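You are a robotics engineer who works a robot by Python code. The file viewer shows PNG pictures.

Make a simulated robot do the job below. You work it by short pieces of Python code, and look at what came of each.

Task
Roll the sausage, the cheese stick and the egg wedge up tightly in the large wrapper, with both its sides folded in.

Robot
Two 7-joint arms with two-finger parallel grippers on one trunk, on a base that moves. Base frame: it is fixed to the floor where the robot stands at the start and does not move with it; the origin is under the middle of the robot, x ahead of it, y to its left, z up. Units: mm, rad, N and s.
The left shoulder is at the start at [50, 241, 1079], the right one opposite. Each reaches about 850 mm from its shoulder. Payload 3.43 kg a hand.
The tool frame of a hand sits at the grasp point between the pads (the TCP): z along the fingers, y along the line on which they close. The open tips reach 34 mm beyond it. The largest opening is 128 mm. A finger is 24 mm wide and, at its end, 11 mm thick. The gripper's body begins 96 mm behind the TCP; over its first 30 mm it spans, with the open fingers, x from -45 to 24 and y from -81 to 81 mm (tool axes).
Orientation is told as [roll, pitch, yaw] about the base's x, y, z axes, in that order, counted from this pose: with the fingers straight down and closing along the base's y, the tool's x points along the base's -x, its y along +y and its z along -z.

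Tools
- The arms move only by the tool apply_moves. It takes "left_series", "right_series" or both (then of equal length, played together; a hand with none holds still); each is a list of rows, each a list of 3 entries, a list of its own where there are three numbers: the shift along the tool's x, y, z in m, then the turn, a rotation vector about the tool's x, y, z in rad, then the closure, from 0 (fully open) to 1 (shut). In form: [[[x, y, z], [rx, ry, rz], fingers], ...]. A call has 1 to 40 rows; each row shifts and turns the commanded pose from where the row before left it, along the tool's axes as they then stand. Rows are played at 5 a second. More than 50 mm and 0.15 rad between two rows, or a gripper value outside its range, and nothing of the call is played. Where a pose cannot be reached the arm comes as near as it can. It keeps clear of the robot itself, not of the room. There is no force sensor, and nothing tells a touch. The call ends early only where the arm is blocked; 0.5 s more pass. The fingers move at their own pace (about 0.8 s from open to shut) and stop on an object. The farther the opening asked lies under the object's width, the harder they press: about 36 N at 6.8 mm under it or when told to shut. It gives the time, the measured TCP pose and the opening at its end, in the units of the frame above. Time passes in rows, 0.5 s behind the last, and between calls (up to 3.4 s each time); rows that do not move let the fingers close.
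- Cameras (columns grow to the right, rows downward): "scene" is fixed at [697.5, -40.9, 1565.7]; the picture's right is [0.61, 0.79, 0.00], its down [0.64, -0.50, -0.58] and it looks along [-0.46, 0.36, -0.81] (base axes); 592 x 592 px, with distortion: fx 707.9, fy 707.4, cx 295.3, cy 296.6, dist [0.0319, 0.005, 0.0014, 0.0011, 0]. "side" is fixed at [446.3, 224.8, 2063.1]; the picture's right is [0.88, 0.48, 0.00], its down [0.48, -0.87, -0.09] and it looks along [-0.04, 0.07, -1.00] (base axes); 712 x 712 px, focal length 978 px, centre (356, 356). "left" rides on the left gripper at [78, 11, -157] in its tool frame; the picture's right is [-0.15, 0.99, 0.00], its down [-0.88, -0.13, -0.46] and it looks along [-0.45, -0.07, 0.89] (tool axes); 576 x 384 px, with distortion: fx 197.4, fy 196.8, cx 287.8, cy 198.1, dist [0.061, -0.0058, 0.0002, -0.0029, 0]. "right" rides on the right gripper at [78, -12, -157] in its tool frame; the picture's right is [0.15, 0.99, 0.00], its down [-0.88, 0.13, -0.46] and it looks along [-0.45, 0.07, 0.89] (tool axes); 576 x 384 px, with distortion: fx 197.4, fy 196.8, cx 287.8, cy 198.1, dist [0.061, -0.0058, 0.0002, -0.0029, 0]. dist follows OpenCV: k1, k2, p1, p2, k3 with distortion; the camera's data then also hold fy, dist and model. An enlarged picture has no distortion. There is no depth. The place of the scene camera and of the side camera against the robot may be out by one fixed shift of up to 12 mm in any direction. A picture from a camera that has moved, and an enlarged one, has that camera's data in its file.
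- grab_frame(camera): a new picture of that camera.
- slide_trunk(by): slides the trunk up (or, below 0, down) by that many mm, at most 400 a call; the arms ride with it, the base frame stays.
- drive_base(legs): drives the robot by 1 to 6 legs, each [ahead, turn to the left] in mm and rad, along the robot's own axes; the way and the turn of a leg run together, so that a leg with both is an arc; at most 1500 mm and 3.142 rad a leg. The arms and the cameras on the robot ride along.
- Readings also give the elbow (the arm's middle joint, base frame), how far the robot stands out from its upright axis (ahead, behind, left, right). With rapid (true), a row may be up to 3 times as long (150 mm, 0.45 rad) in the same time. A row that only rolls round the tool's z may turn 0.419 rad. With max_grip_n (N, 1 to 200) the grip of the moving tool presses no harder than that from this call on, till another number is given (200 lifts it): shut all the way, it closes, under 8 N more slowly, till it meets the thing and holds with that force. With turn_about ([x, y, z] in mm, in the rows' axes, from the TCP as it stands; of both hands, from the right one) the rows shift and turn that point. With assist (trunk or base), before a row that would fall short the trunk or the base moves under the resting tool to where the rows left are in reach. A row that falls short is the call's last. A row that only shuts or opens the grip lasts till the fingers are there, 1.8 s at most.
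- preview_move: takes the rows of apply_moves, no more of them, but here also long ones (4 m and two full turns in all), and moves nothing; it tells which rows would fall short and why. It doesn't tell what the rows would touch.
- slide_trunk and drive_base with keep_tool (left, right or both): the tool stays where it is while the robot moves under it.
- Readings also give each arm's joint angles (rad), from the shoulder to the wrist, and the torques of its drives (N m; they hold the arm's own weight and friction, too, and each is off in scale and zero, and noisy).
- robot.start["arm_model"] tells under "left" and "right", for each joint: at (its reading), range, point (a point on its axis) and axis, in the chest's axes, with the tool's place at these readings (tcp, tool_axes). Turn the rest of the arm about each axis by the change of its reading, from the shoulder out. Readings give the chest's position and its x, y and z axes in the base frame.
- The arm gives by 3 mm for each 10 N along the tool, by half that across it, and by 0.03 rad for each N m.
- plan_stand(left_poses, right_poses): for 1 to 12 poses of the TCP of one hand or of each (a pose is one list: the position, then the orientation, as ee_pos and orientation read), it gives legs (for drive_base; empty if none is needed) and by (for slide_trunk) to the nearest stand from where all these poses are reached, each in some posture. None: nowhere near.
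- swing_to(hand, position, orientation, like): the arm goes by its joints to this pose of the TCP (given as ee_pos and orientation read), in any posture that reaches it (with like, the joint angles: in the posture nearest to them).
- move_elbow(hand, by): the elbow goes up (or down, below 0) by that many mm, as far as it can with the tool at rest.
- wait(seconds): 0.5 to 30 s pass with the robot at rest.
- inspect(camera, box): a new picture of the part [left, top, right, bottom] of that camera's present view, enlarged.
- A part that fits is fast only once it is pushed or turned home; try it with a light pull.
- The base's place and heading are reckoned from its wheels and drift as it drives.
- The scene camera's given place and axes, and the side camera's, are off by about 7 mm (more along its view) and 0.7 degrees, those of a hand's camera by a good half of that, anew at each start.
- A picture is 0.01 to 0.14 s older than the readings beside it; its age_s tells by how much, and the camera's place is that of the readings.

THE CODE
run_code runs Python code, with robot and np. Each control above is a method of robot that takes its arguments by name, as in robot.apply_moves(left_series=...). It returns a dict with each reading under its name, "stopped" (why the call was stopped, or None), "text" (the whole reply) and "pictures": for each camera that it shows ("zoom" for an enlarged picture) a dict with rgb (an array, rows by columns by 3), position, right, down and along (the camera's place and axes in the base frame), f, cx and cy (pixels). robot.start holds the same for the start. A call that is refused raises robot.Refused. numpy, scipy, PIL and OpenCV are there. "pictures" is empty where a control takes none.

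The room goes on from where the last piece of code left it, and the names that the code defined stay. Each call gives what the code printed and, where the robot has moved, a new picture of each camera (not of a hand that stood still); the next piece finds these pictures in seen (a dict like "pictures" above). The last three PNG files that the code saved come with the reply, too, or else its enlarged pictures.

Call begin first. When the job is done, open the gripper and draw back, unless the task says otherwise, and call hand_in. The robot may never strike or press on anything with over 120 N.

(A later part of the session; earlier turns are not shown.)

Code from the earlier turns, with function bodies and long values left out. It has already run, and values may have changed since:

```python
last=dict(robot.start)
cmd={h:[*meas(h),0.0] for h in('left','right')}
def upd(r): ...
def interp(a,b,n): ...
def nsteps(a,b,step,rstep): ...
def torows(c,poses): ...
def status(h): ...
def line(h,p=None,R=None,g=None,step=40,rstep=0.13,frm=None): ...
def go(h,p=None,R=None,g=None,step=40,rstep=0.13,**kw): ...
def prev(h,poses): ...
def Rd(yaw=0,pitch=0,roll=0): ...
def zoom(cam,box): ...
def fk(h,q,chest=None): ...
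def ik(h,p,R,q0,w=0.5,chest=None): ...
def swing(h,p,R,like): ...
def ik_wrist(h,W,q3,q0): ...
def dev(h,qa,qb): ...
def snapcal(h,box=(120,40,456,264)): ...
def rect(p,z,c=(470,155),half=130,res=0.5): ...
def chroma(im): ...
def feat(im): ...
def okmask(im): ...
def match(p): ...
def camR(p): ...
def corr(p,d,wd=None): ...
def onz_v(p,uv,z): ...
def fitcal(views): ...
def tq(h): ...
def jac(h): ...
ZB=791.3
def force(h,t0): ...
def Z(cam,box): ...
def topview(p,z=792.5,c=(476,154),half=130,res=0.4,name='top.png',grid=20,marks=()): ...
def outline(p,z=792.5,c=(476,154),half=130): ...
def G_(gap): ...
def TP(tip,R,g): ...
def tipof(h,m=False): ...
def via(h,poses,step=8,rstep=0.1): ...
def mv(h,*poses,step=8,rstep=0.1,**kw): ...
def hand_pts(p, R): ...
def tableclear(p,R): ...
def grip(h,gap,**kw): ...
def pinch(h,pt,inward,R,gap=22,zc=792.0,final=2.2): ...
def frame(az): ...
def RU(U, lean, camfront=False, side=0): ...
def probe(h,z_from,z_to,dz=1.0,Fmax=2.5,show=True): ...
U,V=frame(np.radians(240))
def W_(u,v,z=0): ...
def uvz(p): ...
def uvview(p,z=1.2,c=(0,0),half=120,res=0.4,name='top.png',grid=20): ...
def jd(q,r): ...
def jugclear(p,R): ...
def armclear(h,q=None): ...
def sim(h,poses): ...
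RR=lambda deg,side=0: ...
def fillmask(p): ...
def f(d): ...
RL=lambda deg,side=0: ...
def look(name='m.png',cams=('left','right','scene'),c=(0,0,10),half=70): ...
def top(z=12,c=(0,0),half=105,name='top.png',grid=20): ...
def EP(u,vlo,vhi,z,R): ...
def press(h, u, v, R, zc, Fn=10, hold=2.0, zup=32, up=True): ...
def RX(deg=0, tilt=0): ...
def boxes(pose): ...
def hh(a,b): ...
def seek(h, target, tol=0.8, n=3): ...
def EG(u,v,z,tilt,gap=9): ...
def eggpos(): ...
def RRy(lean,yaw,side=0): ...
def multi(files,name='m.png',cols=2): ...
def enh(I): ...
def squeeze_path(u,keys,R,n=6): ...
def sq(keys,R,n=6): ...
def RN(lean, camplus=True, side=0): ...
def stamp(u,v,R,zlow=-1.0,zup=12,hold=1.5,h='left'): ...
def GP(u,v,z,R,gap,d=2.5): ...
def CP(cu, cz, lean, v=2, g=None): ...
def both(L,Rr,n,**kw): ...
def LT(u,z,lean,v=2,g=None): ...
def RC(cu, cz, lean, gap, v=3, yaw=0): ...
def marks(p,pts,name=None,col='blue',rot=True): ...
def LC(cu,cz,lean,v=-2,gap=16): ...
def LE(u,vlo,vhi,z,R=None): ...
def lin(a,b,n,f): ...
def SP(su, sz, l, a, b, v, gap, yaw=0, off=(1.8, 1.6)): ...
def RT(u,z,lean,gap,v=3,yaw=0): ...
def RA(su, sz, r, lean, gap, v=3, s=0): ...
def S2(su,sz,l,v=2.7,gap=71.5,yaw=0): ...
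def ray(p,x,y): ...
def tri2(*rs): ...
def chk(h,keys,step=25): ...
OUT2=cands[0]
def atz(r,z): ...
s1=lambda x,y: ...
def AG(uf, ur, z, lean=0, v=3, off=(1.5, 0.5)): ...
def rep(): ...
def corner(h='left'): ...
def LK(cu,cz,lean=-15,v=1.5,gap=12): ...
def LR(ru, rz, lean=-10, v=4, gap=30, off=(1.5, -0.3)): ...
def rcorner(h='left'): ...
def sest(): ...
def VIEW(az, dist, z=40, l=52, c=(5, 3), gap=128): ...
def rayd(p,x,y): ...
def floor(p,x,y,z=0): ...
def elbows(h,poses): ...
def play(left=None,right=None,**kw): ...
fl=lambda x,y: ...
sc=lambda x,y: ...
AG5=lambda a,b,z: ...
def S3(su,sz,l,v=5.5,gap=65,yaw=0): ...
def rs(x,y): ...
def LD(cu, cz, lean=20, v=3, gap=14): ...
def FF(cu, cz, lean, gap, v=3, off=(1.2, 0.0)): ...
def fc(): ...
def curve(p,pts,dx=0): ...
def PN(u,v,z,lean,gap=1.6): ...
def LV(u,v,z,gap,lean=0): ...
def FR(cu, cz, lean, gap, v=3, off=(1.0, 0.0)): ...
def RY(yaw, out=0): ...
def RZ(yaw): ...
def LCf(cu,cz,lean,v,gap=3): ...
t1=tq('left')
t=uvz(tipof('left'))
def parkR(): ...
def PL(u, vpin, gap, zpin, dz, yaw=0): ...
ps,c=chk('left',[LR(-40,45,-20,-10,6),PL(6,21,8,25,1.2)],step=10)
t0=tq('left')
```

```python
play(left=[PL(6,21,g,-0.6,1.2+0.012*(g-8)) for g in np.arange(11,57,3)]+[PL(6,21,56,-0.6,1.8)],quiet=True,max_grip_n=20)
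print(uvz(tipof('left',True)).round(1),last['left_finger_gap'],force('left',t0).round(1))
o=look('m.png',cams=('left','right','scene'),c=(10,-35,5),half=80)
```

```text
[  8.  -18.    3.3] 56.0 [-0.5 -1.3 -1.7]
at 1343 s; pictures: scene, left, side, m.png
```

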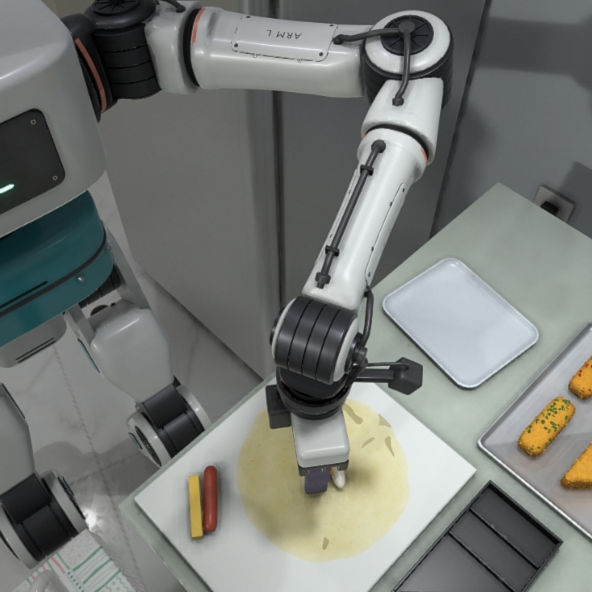

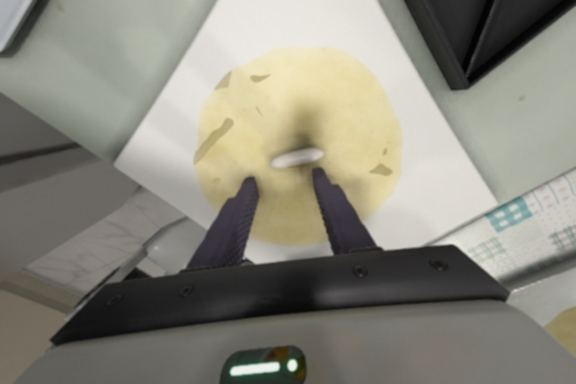

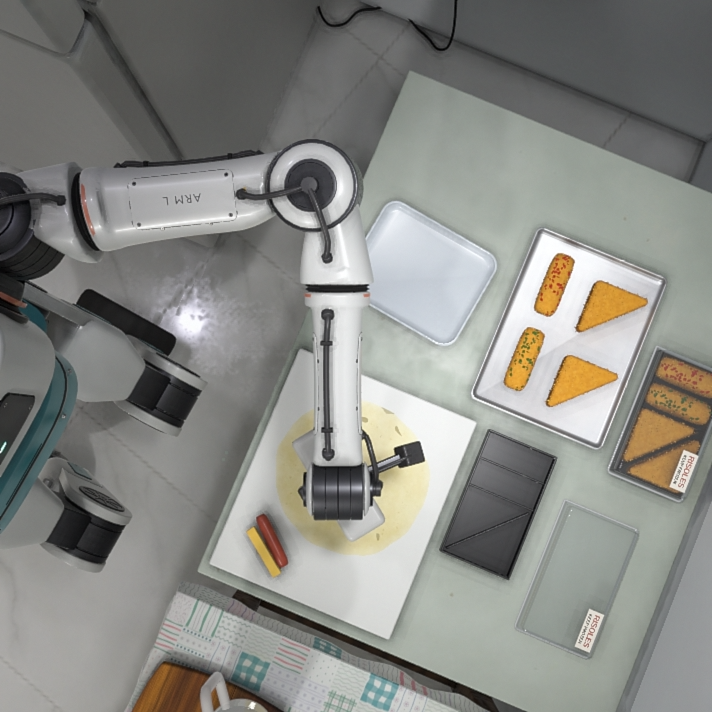

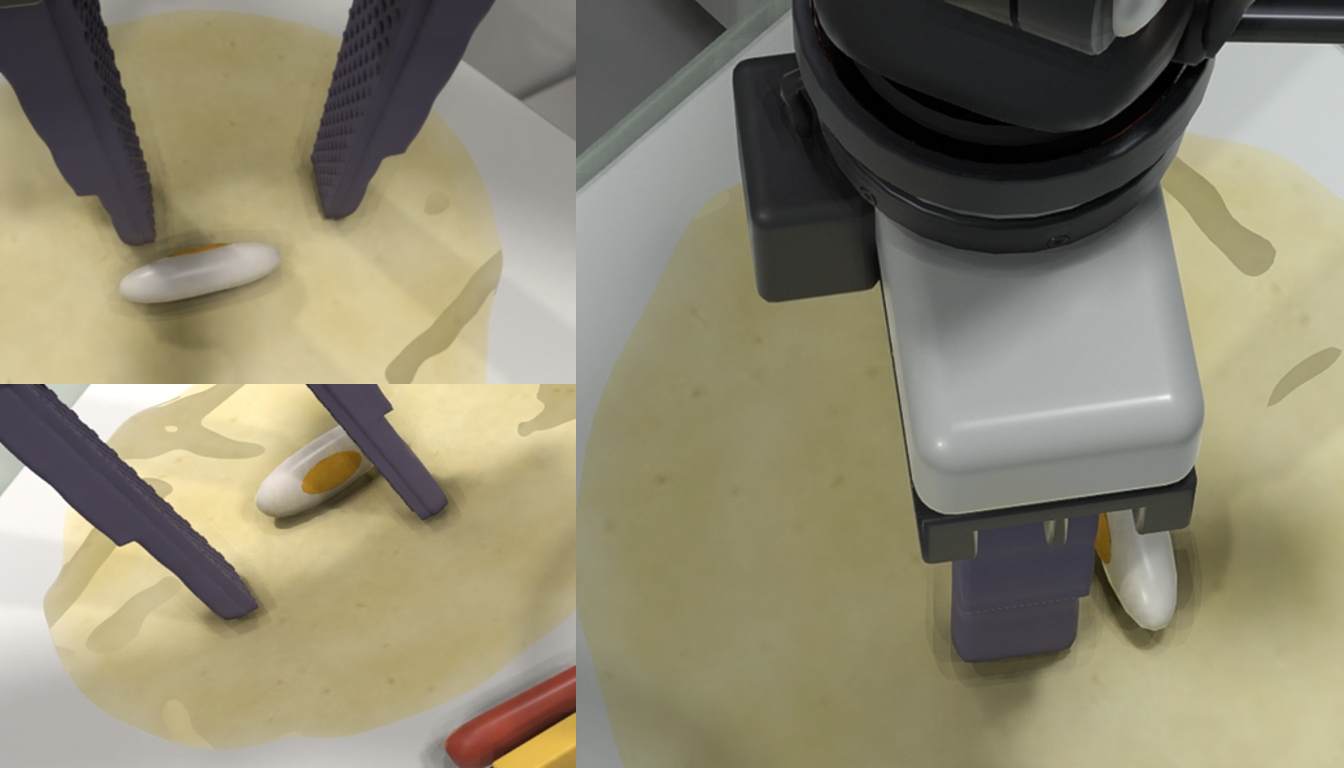

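```python
mv('left',PL(6,21,56,25,1.8),step=6,quiet=True)
ps,c=chk('left',[LV(-50,-5,70,50,-12),LV(-120,0,80,50,-32)],step=16);print(c);play(left=ps,quiet=True)
t=top(z=3,c=(15,0),half=140,name='top.png')
o=look('m.png',cams=('left','right','scene'),c=(0,-10,5),half=115)
```

```text
(265, 351, 197, 157)
at 1347 s; pictures: scene, left, side, top.png, m.png
```

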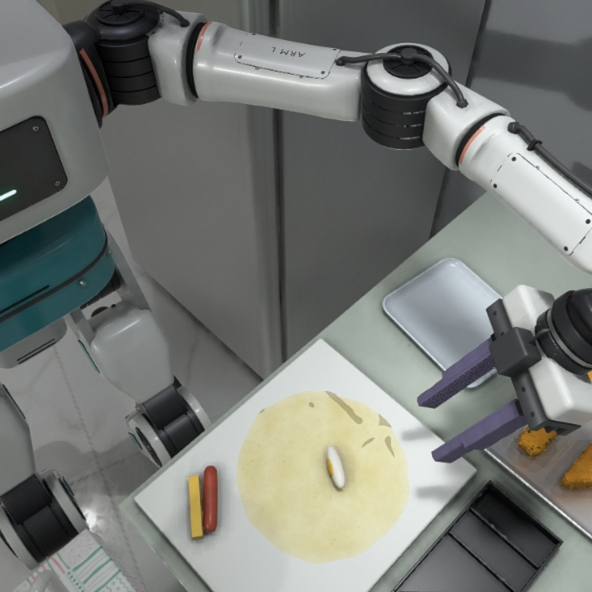

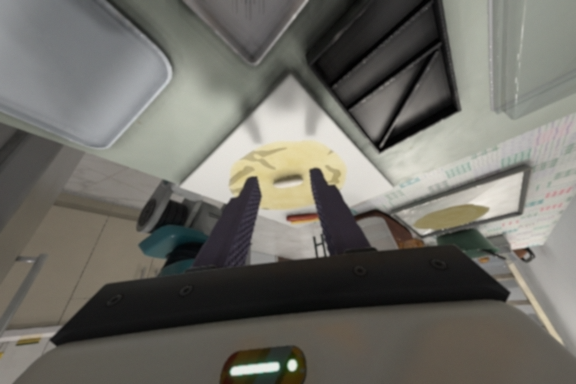

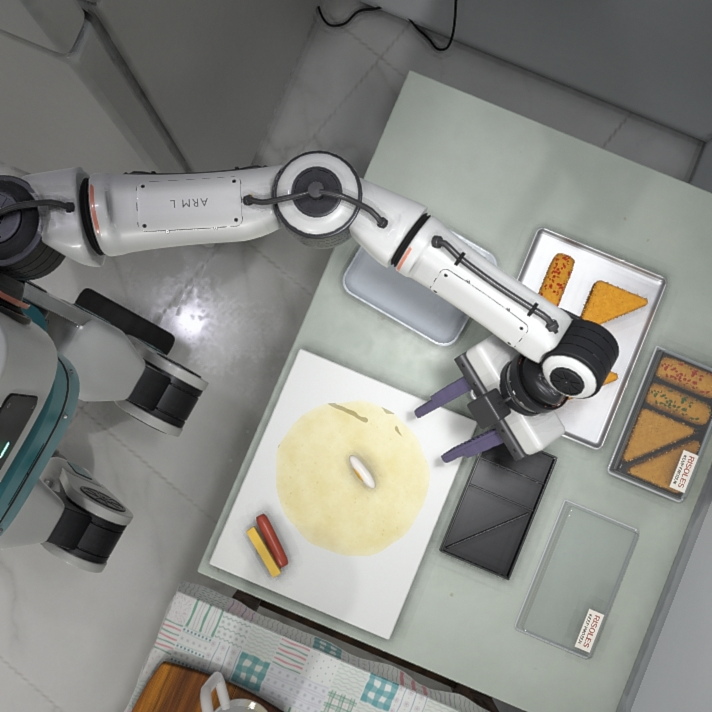

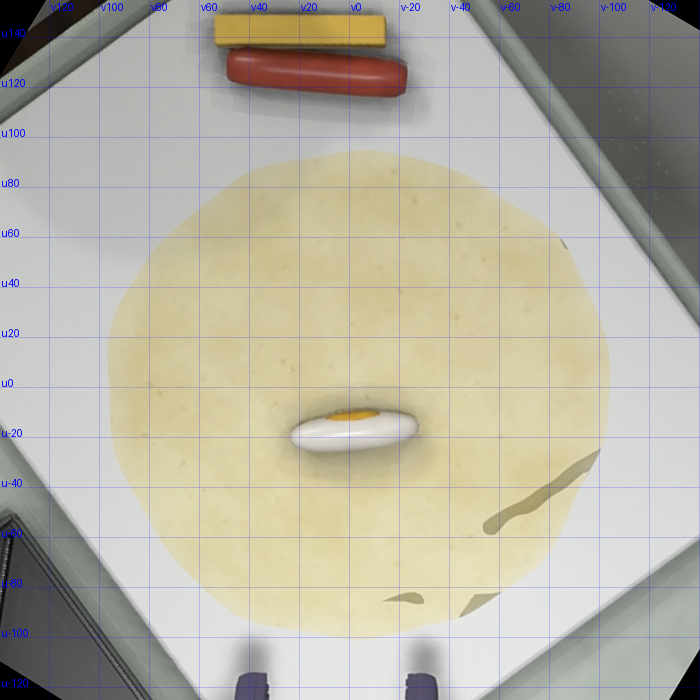

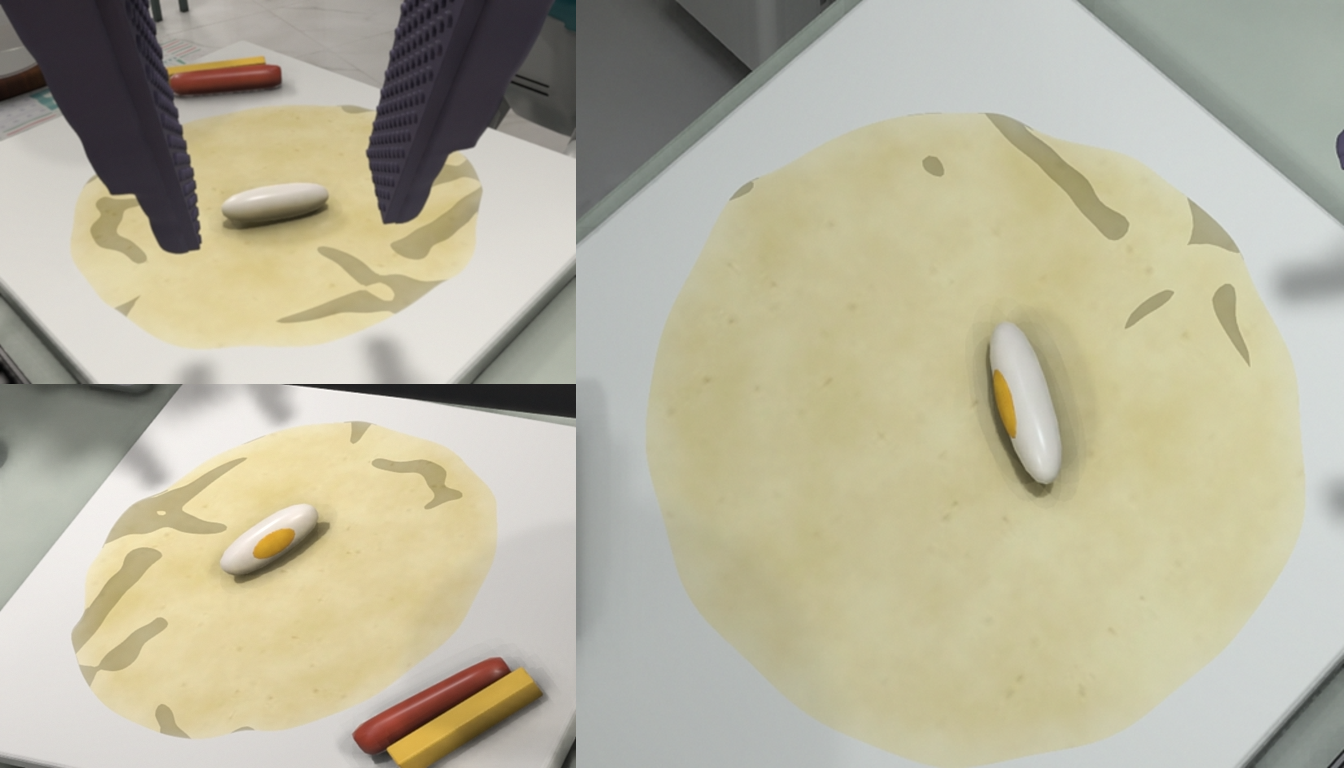

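```python
ps,c=chk('left',[LV(0,0,90,86,-10),LV(146,20,50,86),LV(146,20,22,86)],step=20);print(c)
assert c[0]>15 and c[1]>10 and c[2]>12
play(left=ps,quiet=True,max_grip_n=8);print(uvz(tipof('left',True)).round(1))
o=look('m.png',cams=('left','scene'),c=(138,20,8),half=60)
```

```text
(128, 192, 49, 146)
[148.9  20.6  21.7]
at 1351 s; pictures: scene, left, side, m.png
```

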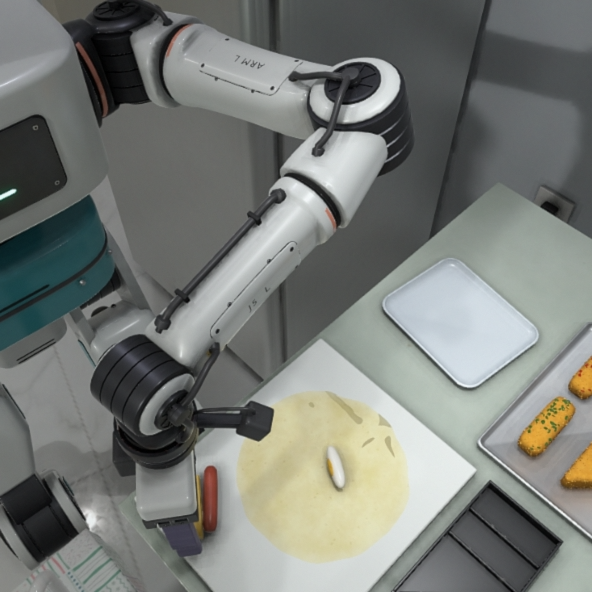

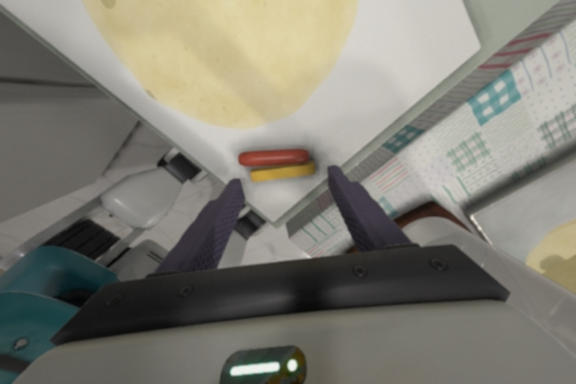

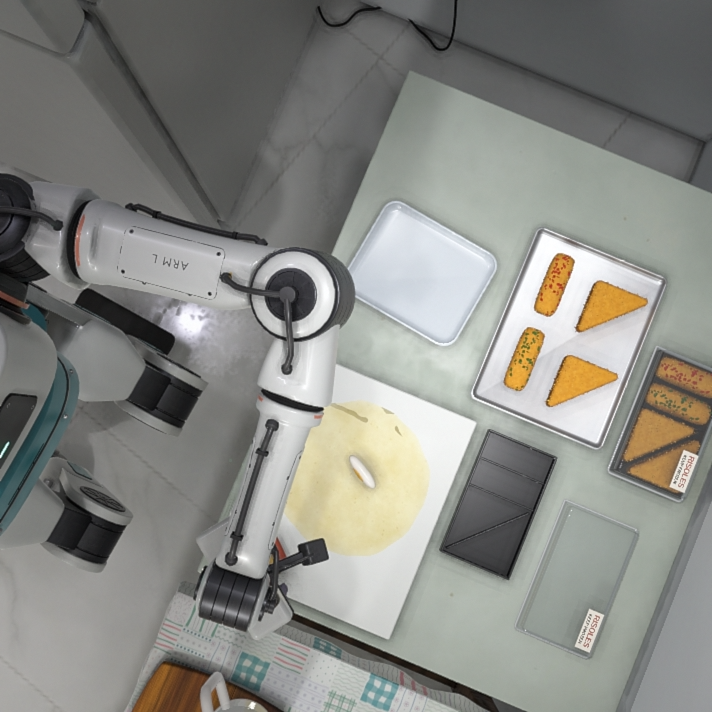

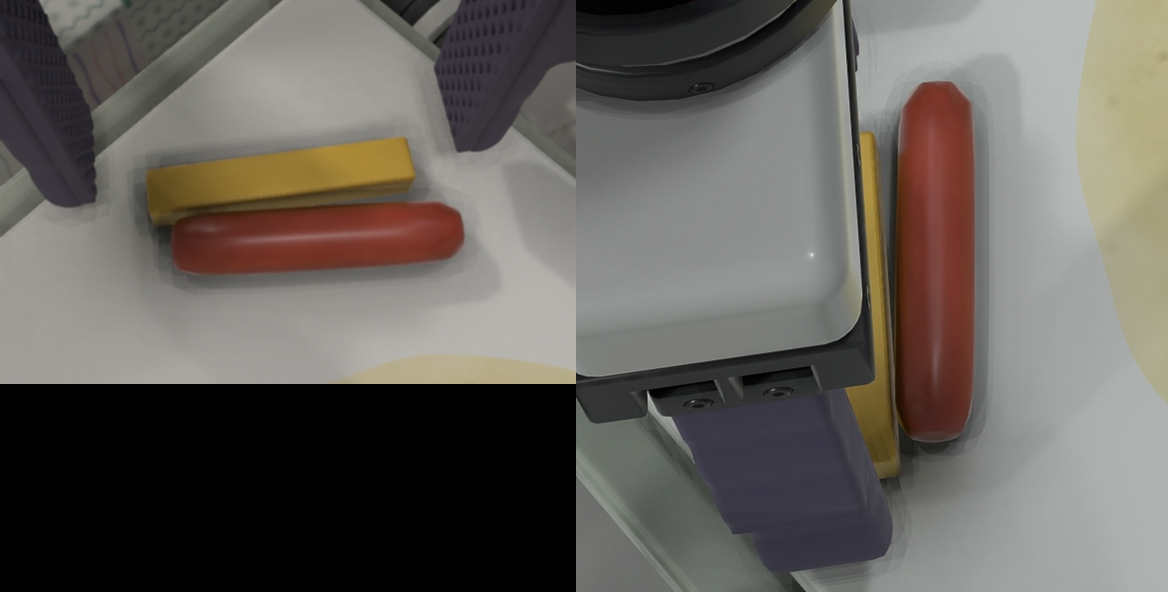

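```python
L=o['left']
for x,y in[(147,171),(408,138),(413,172),(151,206)]: print(atz(ray(L,575-x,383-y),11.3))
for x,y in[(172,245),(464,232)]: print('saus',atz(ray(L,575-x,383-y),8))
mv('left',LV(145,20,4,86),step=3,quiet=True);print(uvz(tipof('left',True)).round(1))
grip('left',60);print(uvz(tipof('left',True)).round(1));z_pick=uvz(tipof('left',True))
mv('left',LV(146,20,35,60),step=5,quiet=True)
o=look('m.png',cams=('left','scene'),c=(138,20,30),half=60)
```

```text
[146.8  55.   11.3]
[146.2 -13.4  11.3]
[136.8 -12.6  11.3]
[137.3  54.7  11.3]
saus [127.6  50.6   8. ]
saus [120.5 -22.5   8. ]
[145.7  20.7   3.5]
left gap 67.5
[145.7  20.7   3.4]
at 1356 s; pictures: scene, left, side, m.png
```

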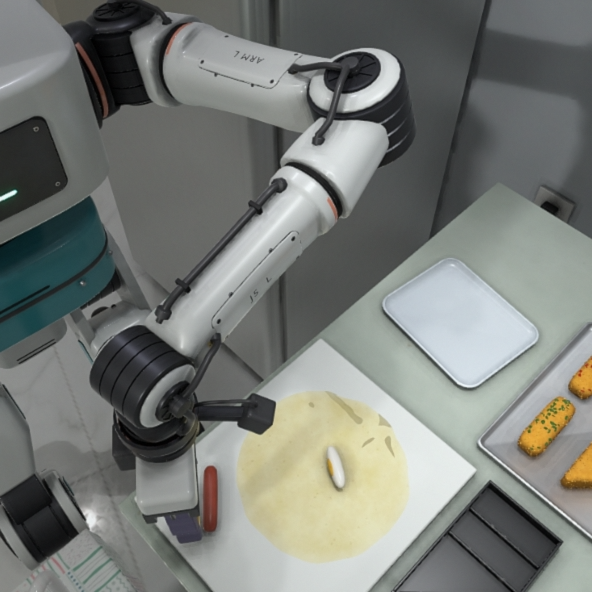

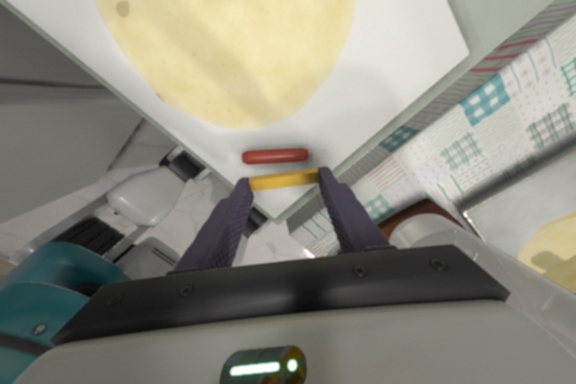

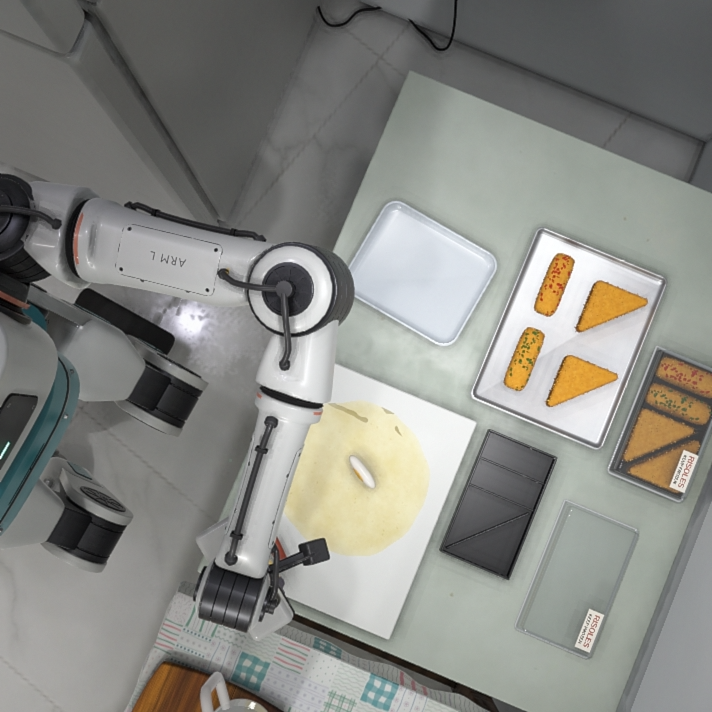

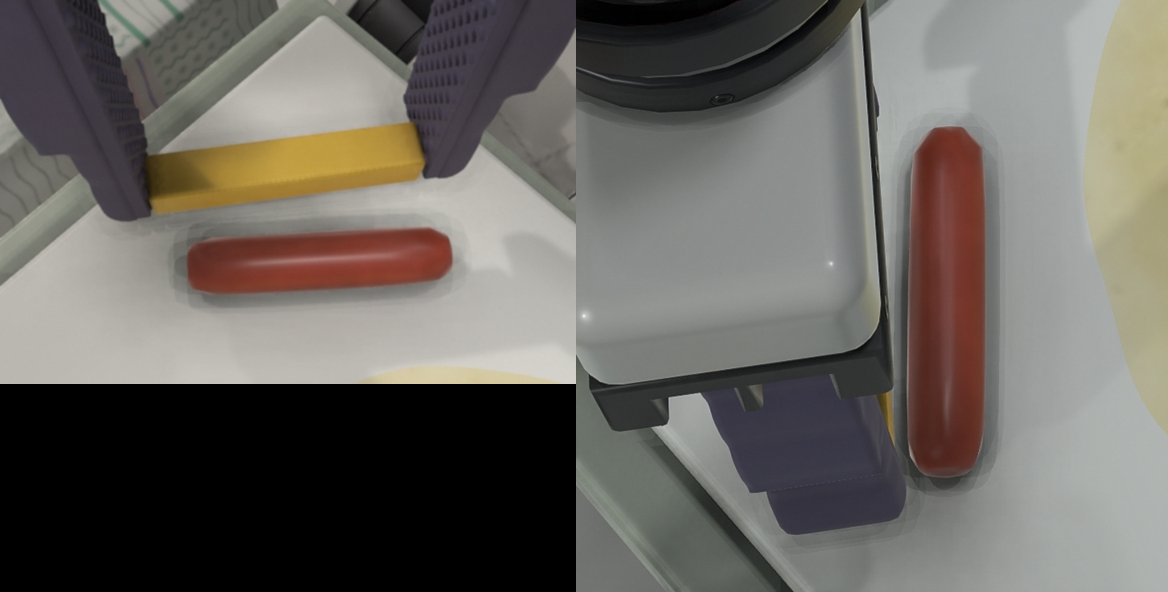

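```python
ps,c=chk('left',[LV(2.5,-3,35,60),LV(2.5,-3,14,60)],step=12);print(c);play(left=ps,quiet=True)
mv('left',LV(1.8,-3,8,60),step=3,quiet=True);seek('left',(1.6,-3,7.5))
t0=tq('left');t=uvz(tipof('left'))
for dz in(1.5,2.8):
    mv('left',TP(W_(t[0],t[1],t[2]-dz),RL(0),G_(60)),step=2,quiet=True);print(uvz(tipof('left',True)).round(1),force('left',t0).round(1))
o=look('m.png',cams=('left','scene'),c=(-5,-3,8),half=60)
```

```text
(144, 205, 60, 138)
left tip [ 1.8 -3.3  7.2] cmd [ 2.6 -3.   7.5]
[ 2.2 -3.2  5.3] [-0.4 -2.4 -0.6]
[ 2.1 -2.3  4.8] [ 0.5 -1.9 -0.7]
at 1361 s; pictures: scene, left, side, m.png
```

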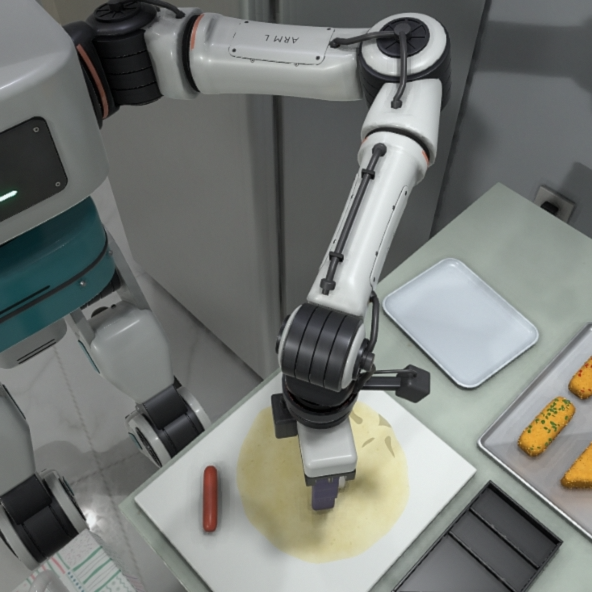

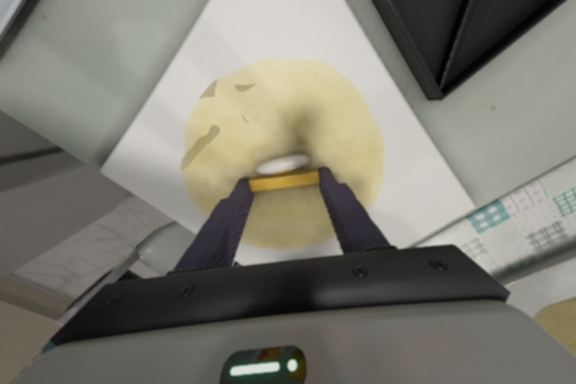

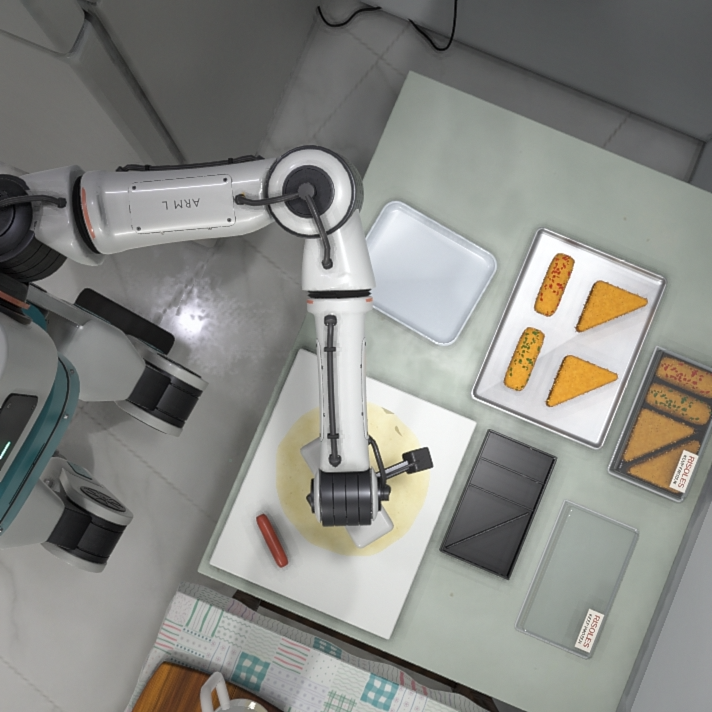

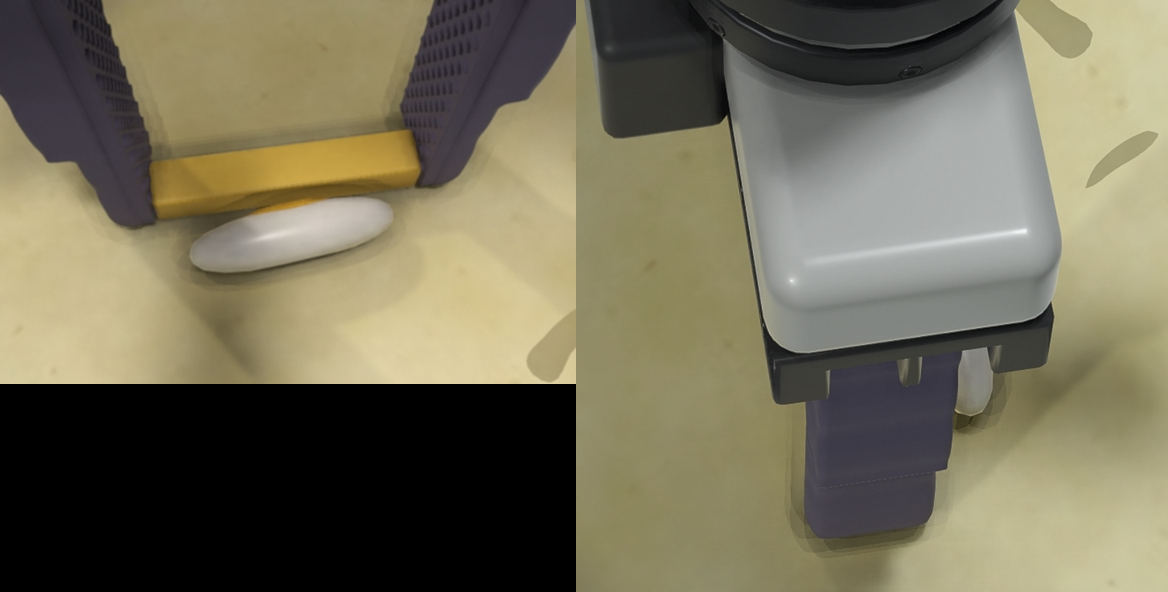

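```python
grip('left',80)
mv('left',LV(2,-3,40,80),step=7,quiet=True)
def LY(u,v,z,gap,yaw): return TP(W_(u,v,z),RZ(yaw)@RL(0),G_(gap))
ps,c=chk('left',[LY(124,14,45,88,-4),LY(124,14,22,88,-4)],step=15);print(c);play(left=ps,quiet=True)
o=look('m.png',cams=('left','scene'),c=(124,14,8),half=60)
L=o['left'];im=L['rgb'].astype(int);m=(im[...,0]>1.6*im[...,1])&(im[...,0]>70)
ys,xs=np.nonzero(m);P=np.array([atz(ray(L,x,y),8) for x,y in zip(xs[::15],ys[::15])])[:,:2];cc=P.mean(0);w,Vv=np.linalg.eigh(np.cov(P.T));print(cc,Vv[:,1],P[:,1].min(),P[:,1].max(),uvz(tipof('left',True)))
```

```text
left gap 80.6
(145, 212, 67, 147)
[125.32908108  12.67935135] [0.0793685  0.99684534] -23.9 48.8 [122.80722261  14.29124189  22.300833  ]
at 1366 s; pictures: scene, left, side, m.png
```

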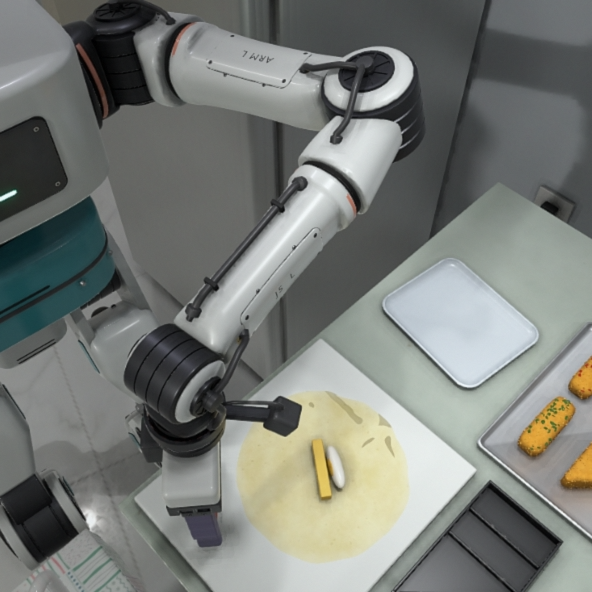

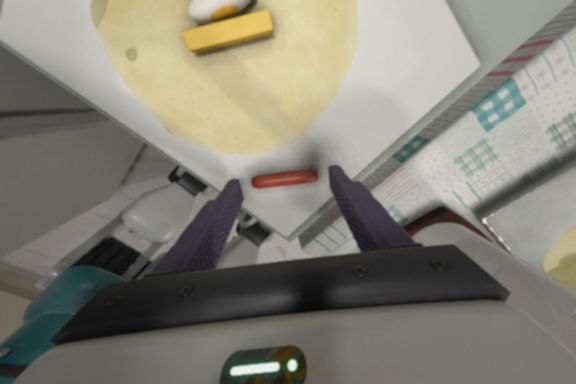

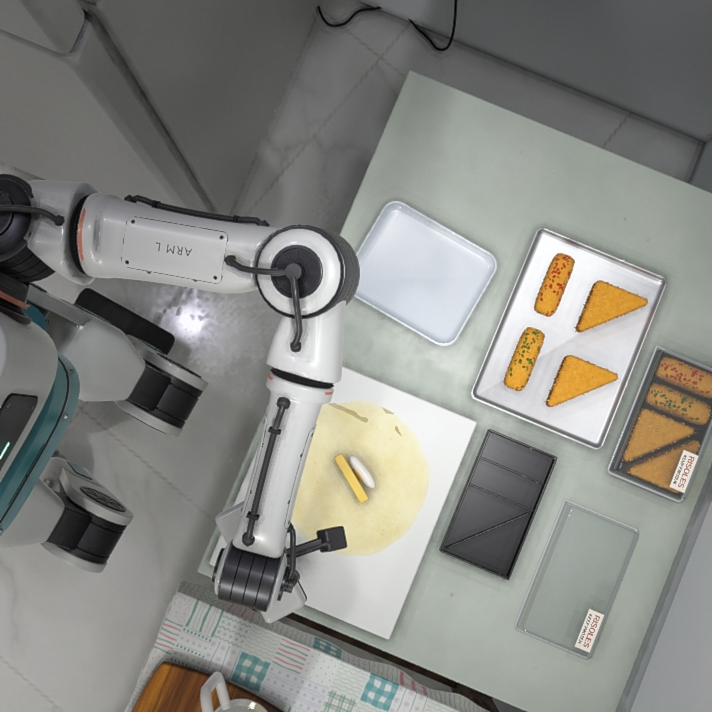

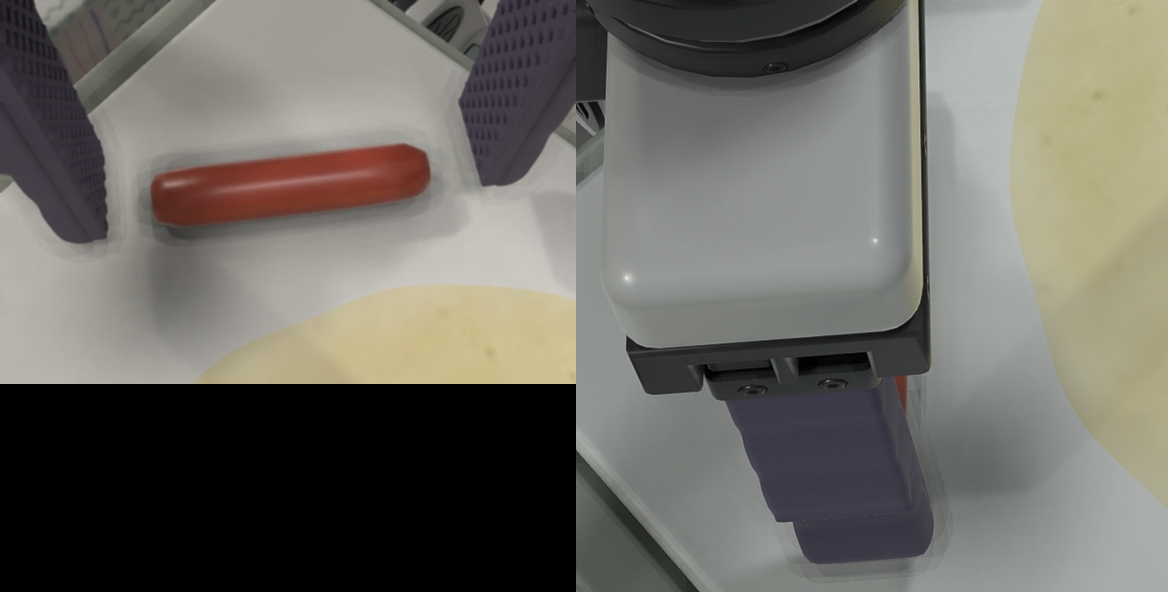

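```python
mv('left',LY(127,12.6,3,88,-4.5),step=3,quiet=True)
grip('left',64);z_pick=uvz(tipof('left',True));print(z_pick.round(1))
mv('left',LY(127,12.6,35,64,-4.5),step=5,quiet=True)
ps,c=chk('left',[LY(20,-3,35,64,0),LY(19,-3,12,64,0)],step=12);print(c);play(left=ps,quiet=True);print(uvz(tipof('left',True)).round(1))
o=look('m.png',cams=('left','scene'),c=(5,-3,8),half=60)
```

```text
left gap 70.9
[128.4  12.5   4.1]
(159, 221, 76, 137)
[20.1 -2.4 13.5]
at 1375 s; pictures: scene, left, side, m.png
```

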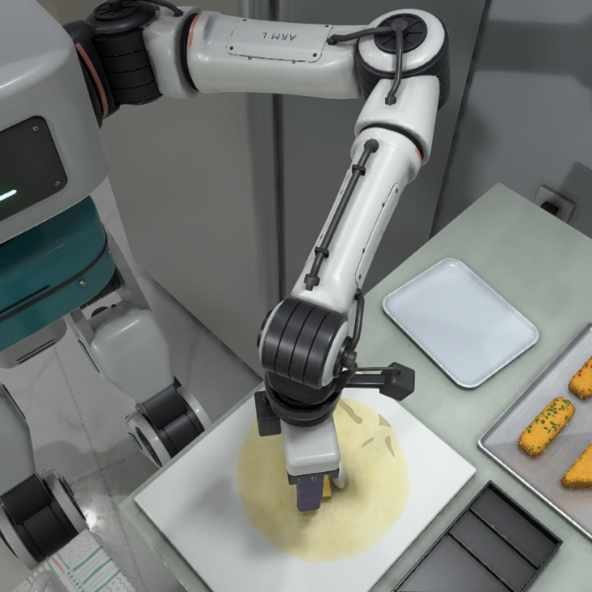

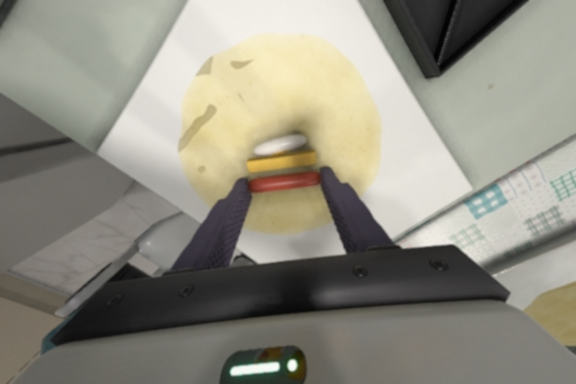

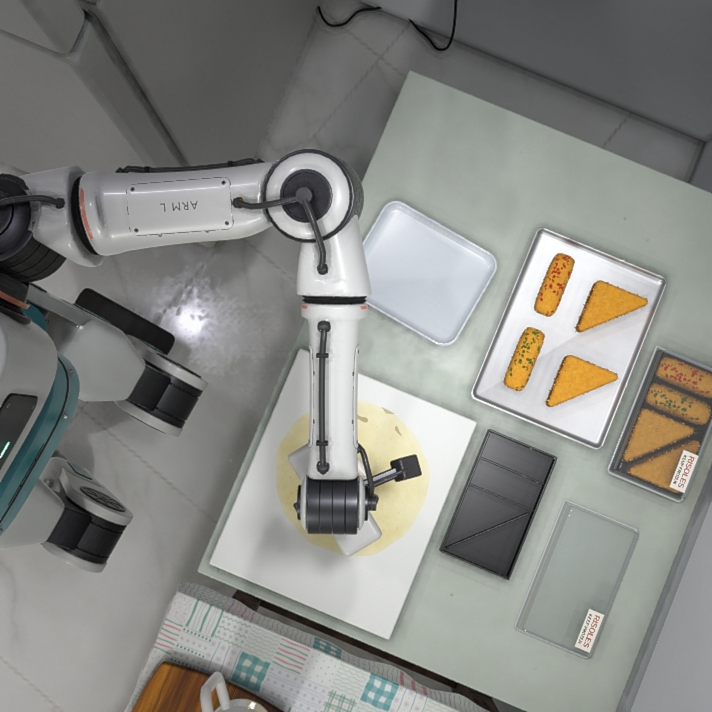

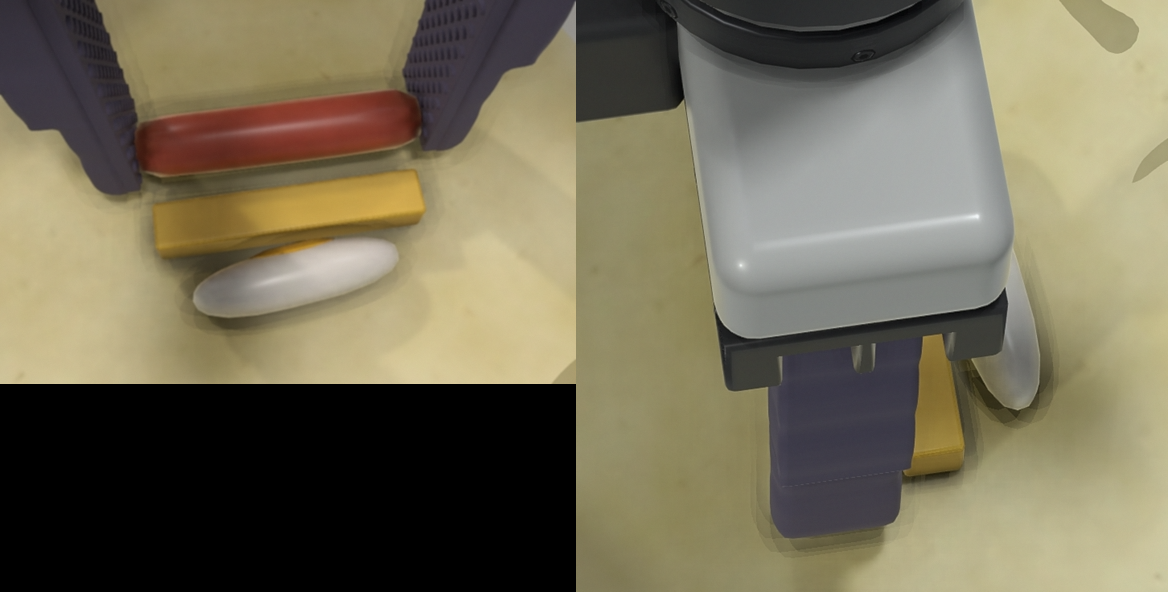

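```python
mv('left',LY(17,-3,7,64,0),step=2,quiet=True);seek('left',(14.8,-3,7.2),tol=0.6)
t=uvz(tipof('left'));t0=tq('left')
mv('left',TP(W_(t[0],t[1],t[2]-2.2),RL(0),G_(64)),step=2,quiet=True);print(uvz(tipof('left',True)).round(1),force('left',t0).round(1))
grip('left',84)
mv('left',LY(15,-3,40,84,0),step=7,quiet=True)
ps,c=chk('left',[LV(-50,-5,70,60,-12),PN(-135,0,70,-28,22)],step=16);print(c);play(left=ps,quiet=True)
t=top(z=8,c=(0,0),half=115,name='top.png')
o=look('m.png',cams=('left','right','scene'),c=(-20,-3,5),half=100)
```

```text
left tip [14.9 -3.3  7.1] cmd [13.7 -3.1  6.1]
[15.8 -2.8  5.2] [ 0.1 -2.5 -0.8]
left gap 83.7
(262, 339, 189, 142)
at 1384 s; pictures: scene, left, side, top.png, m.png
```

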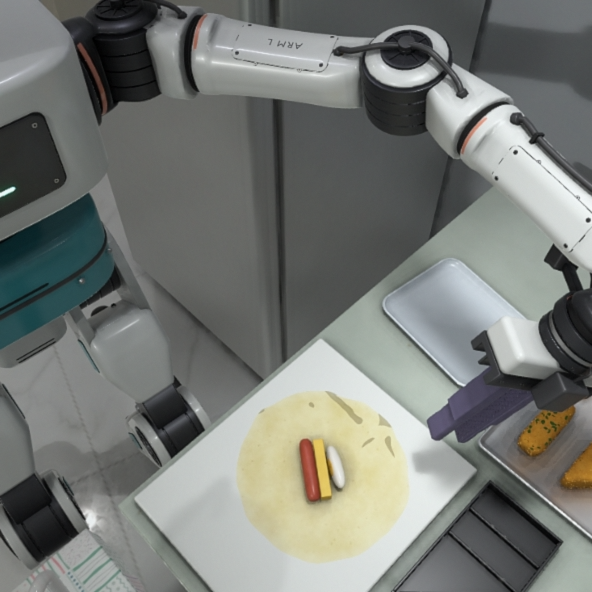

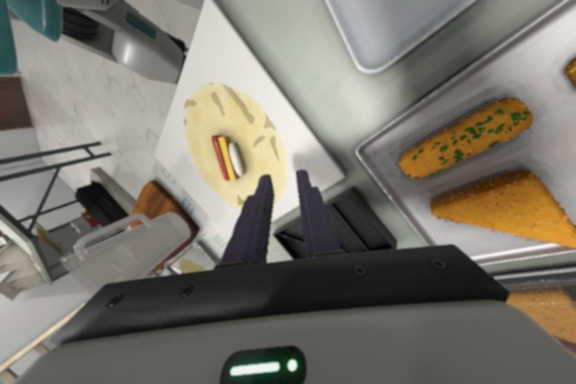

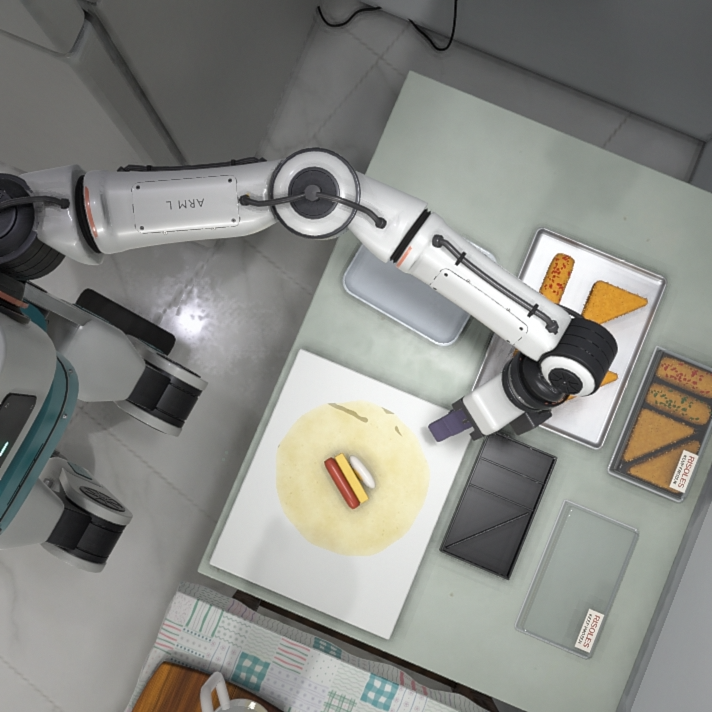

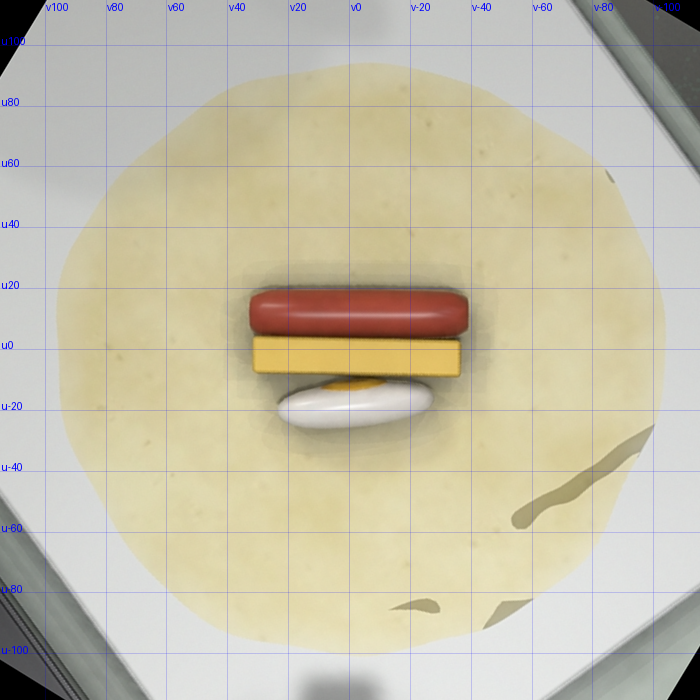

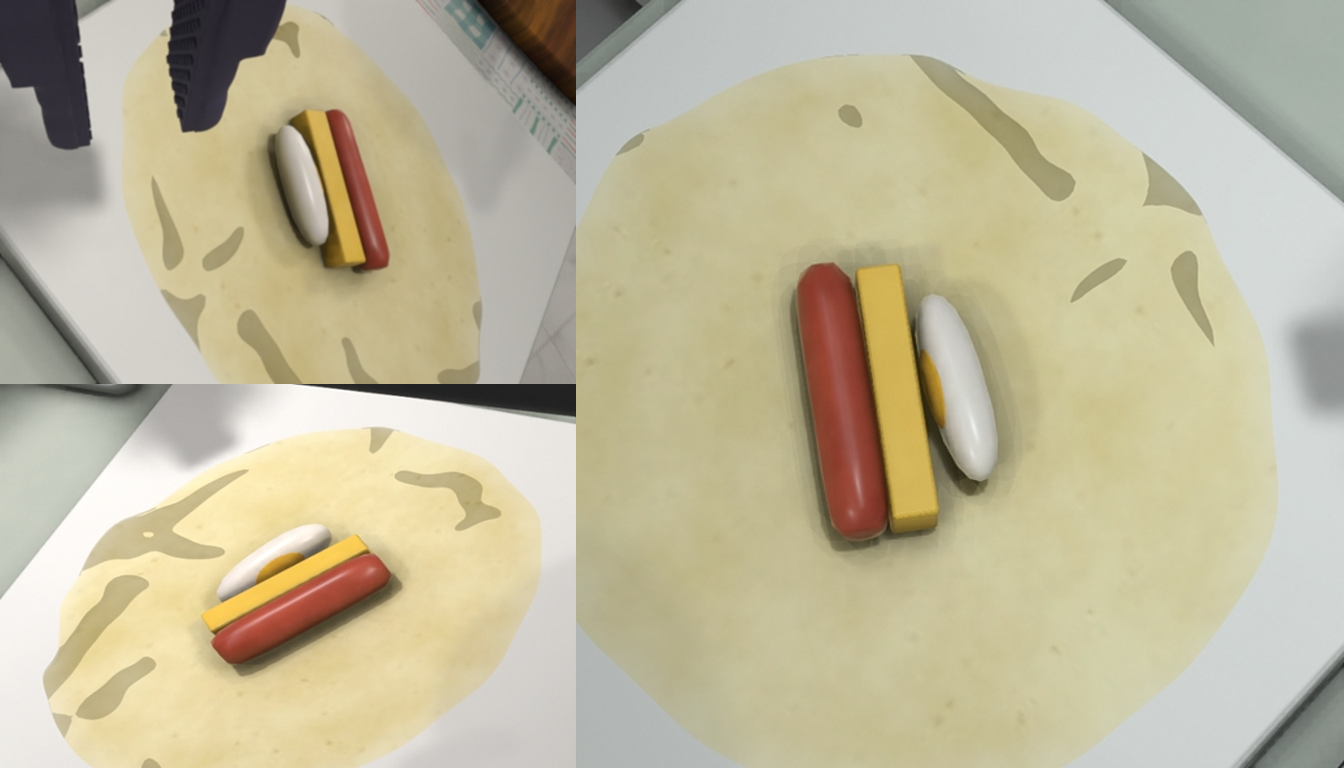

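```python
R=RN(-2,False)
mv('left',TP(W_(-94,-3,40),R,G_(25)),step=12,rstep=0.13,quiet=True,max_grip_n=12)
pinch('left',W_(-81,-3,0)[:2],U[:2],R,gap=25,zc=ZB+0.2,final=2.0);fc()
if last['left_finger_gap']>2.05:
    mv('left',PN(-78,-3,14,-2,2.0),PN(-64,-3,38,-2,2.0),PN(-45,-3,52,0,2.0),step=4,quiet=True);fc()
o=look('m.png',cams=('left','right','scene'),c=(-35,-3,15),half=110)
```

```text
left gap 24.8
left pos [520.7 257.1 827. ] rpy [-0.029  0.    -0.518] gap 24.8 err [-0.7  0.9  1.5] [ 0.005 -0.003  0.006]
F [ 1.4 -0.5 -1.3]
left pos [515.8 245.1 826.4] rpy [-0.027 -0.002 -0.518] gap 2.2 err [ 0.2 -1.2  0.9] [ 0.006 -0.006  0.006]
lean -1.5 gap 2.2 front [-80.2  -2.2   1.1] rear [-82.4  -2.2   1.1]
lean 0.2 gap 2.7 front [-44.   -3.5  53.5] rear [-46.7  -3.5  53.5]
at 1395 s; pictures: scene, left, side, m.png
```

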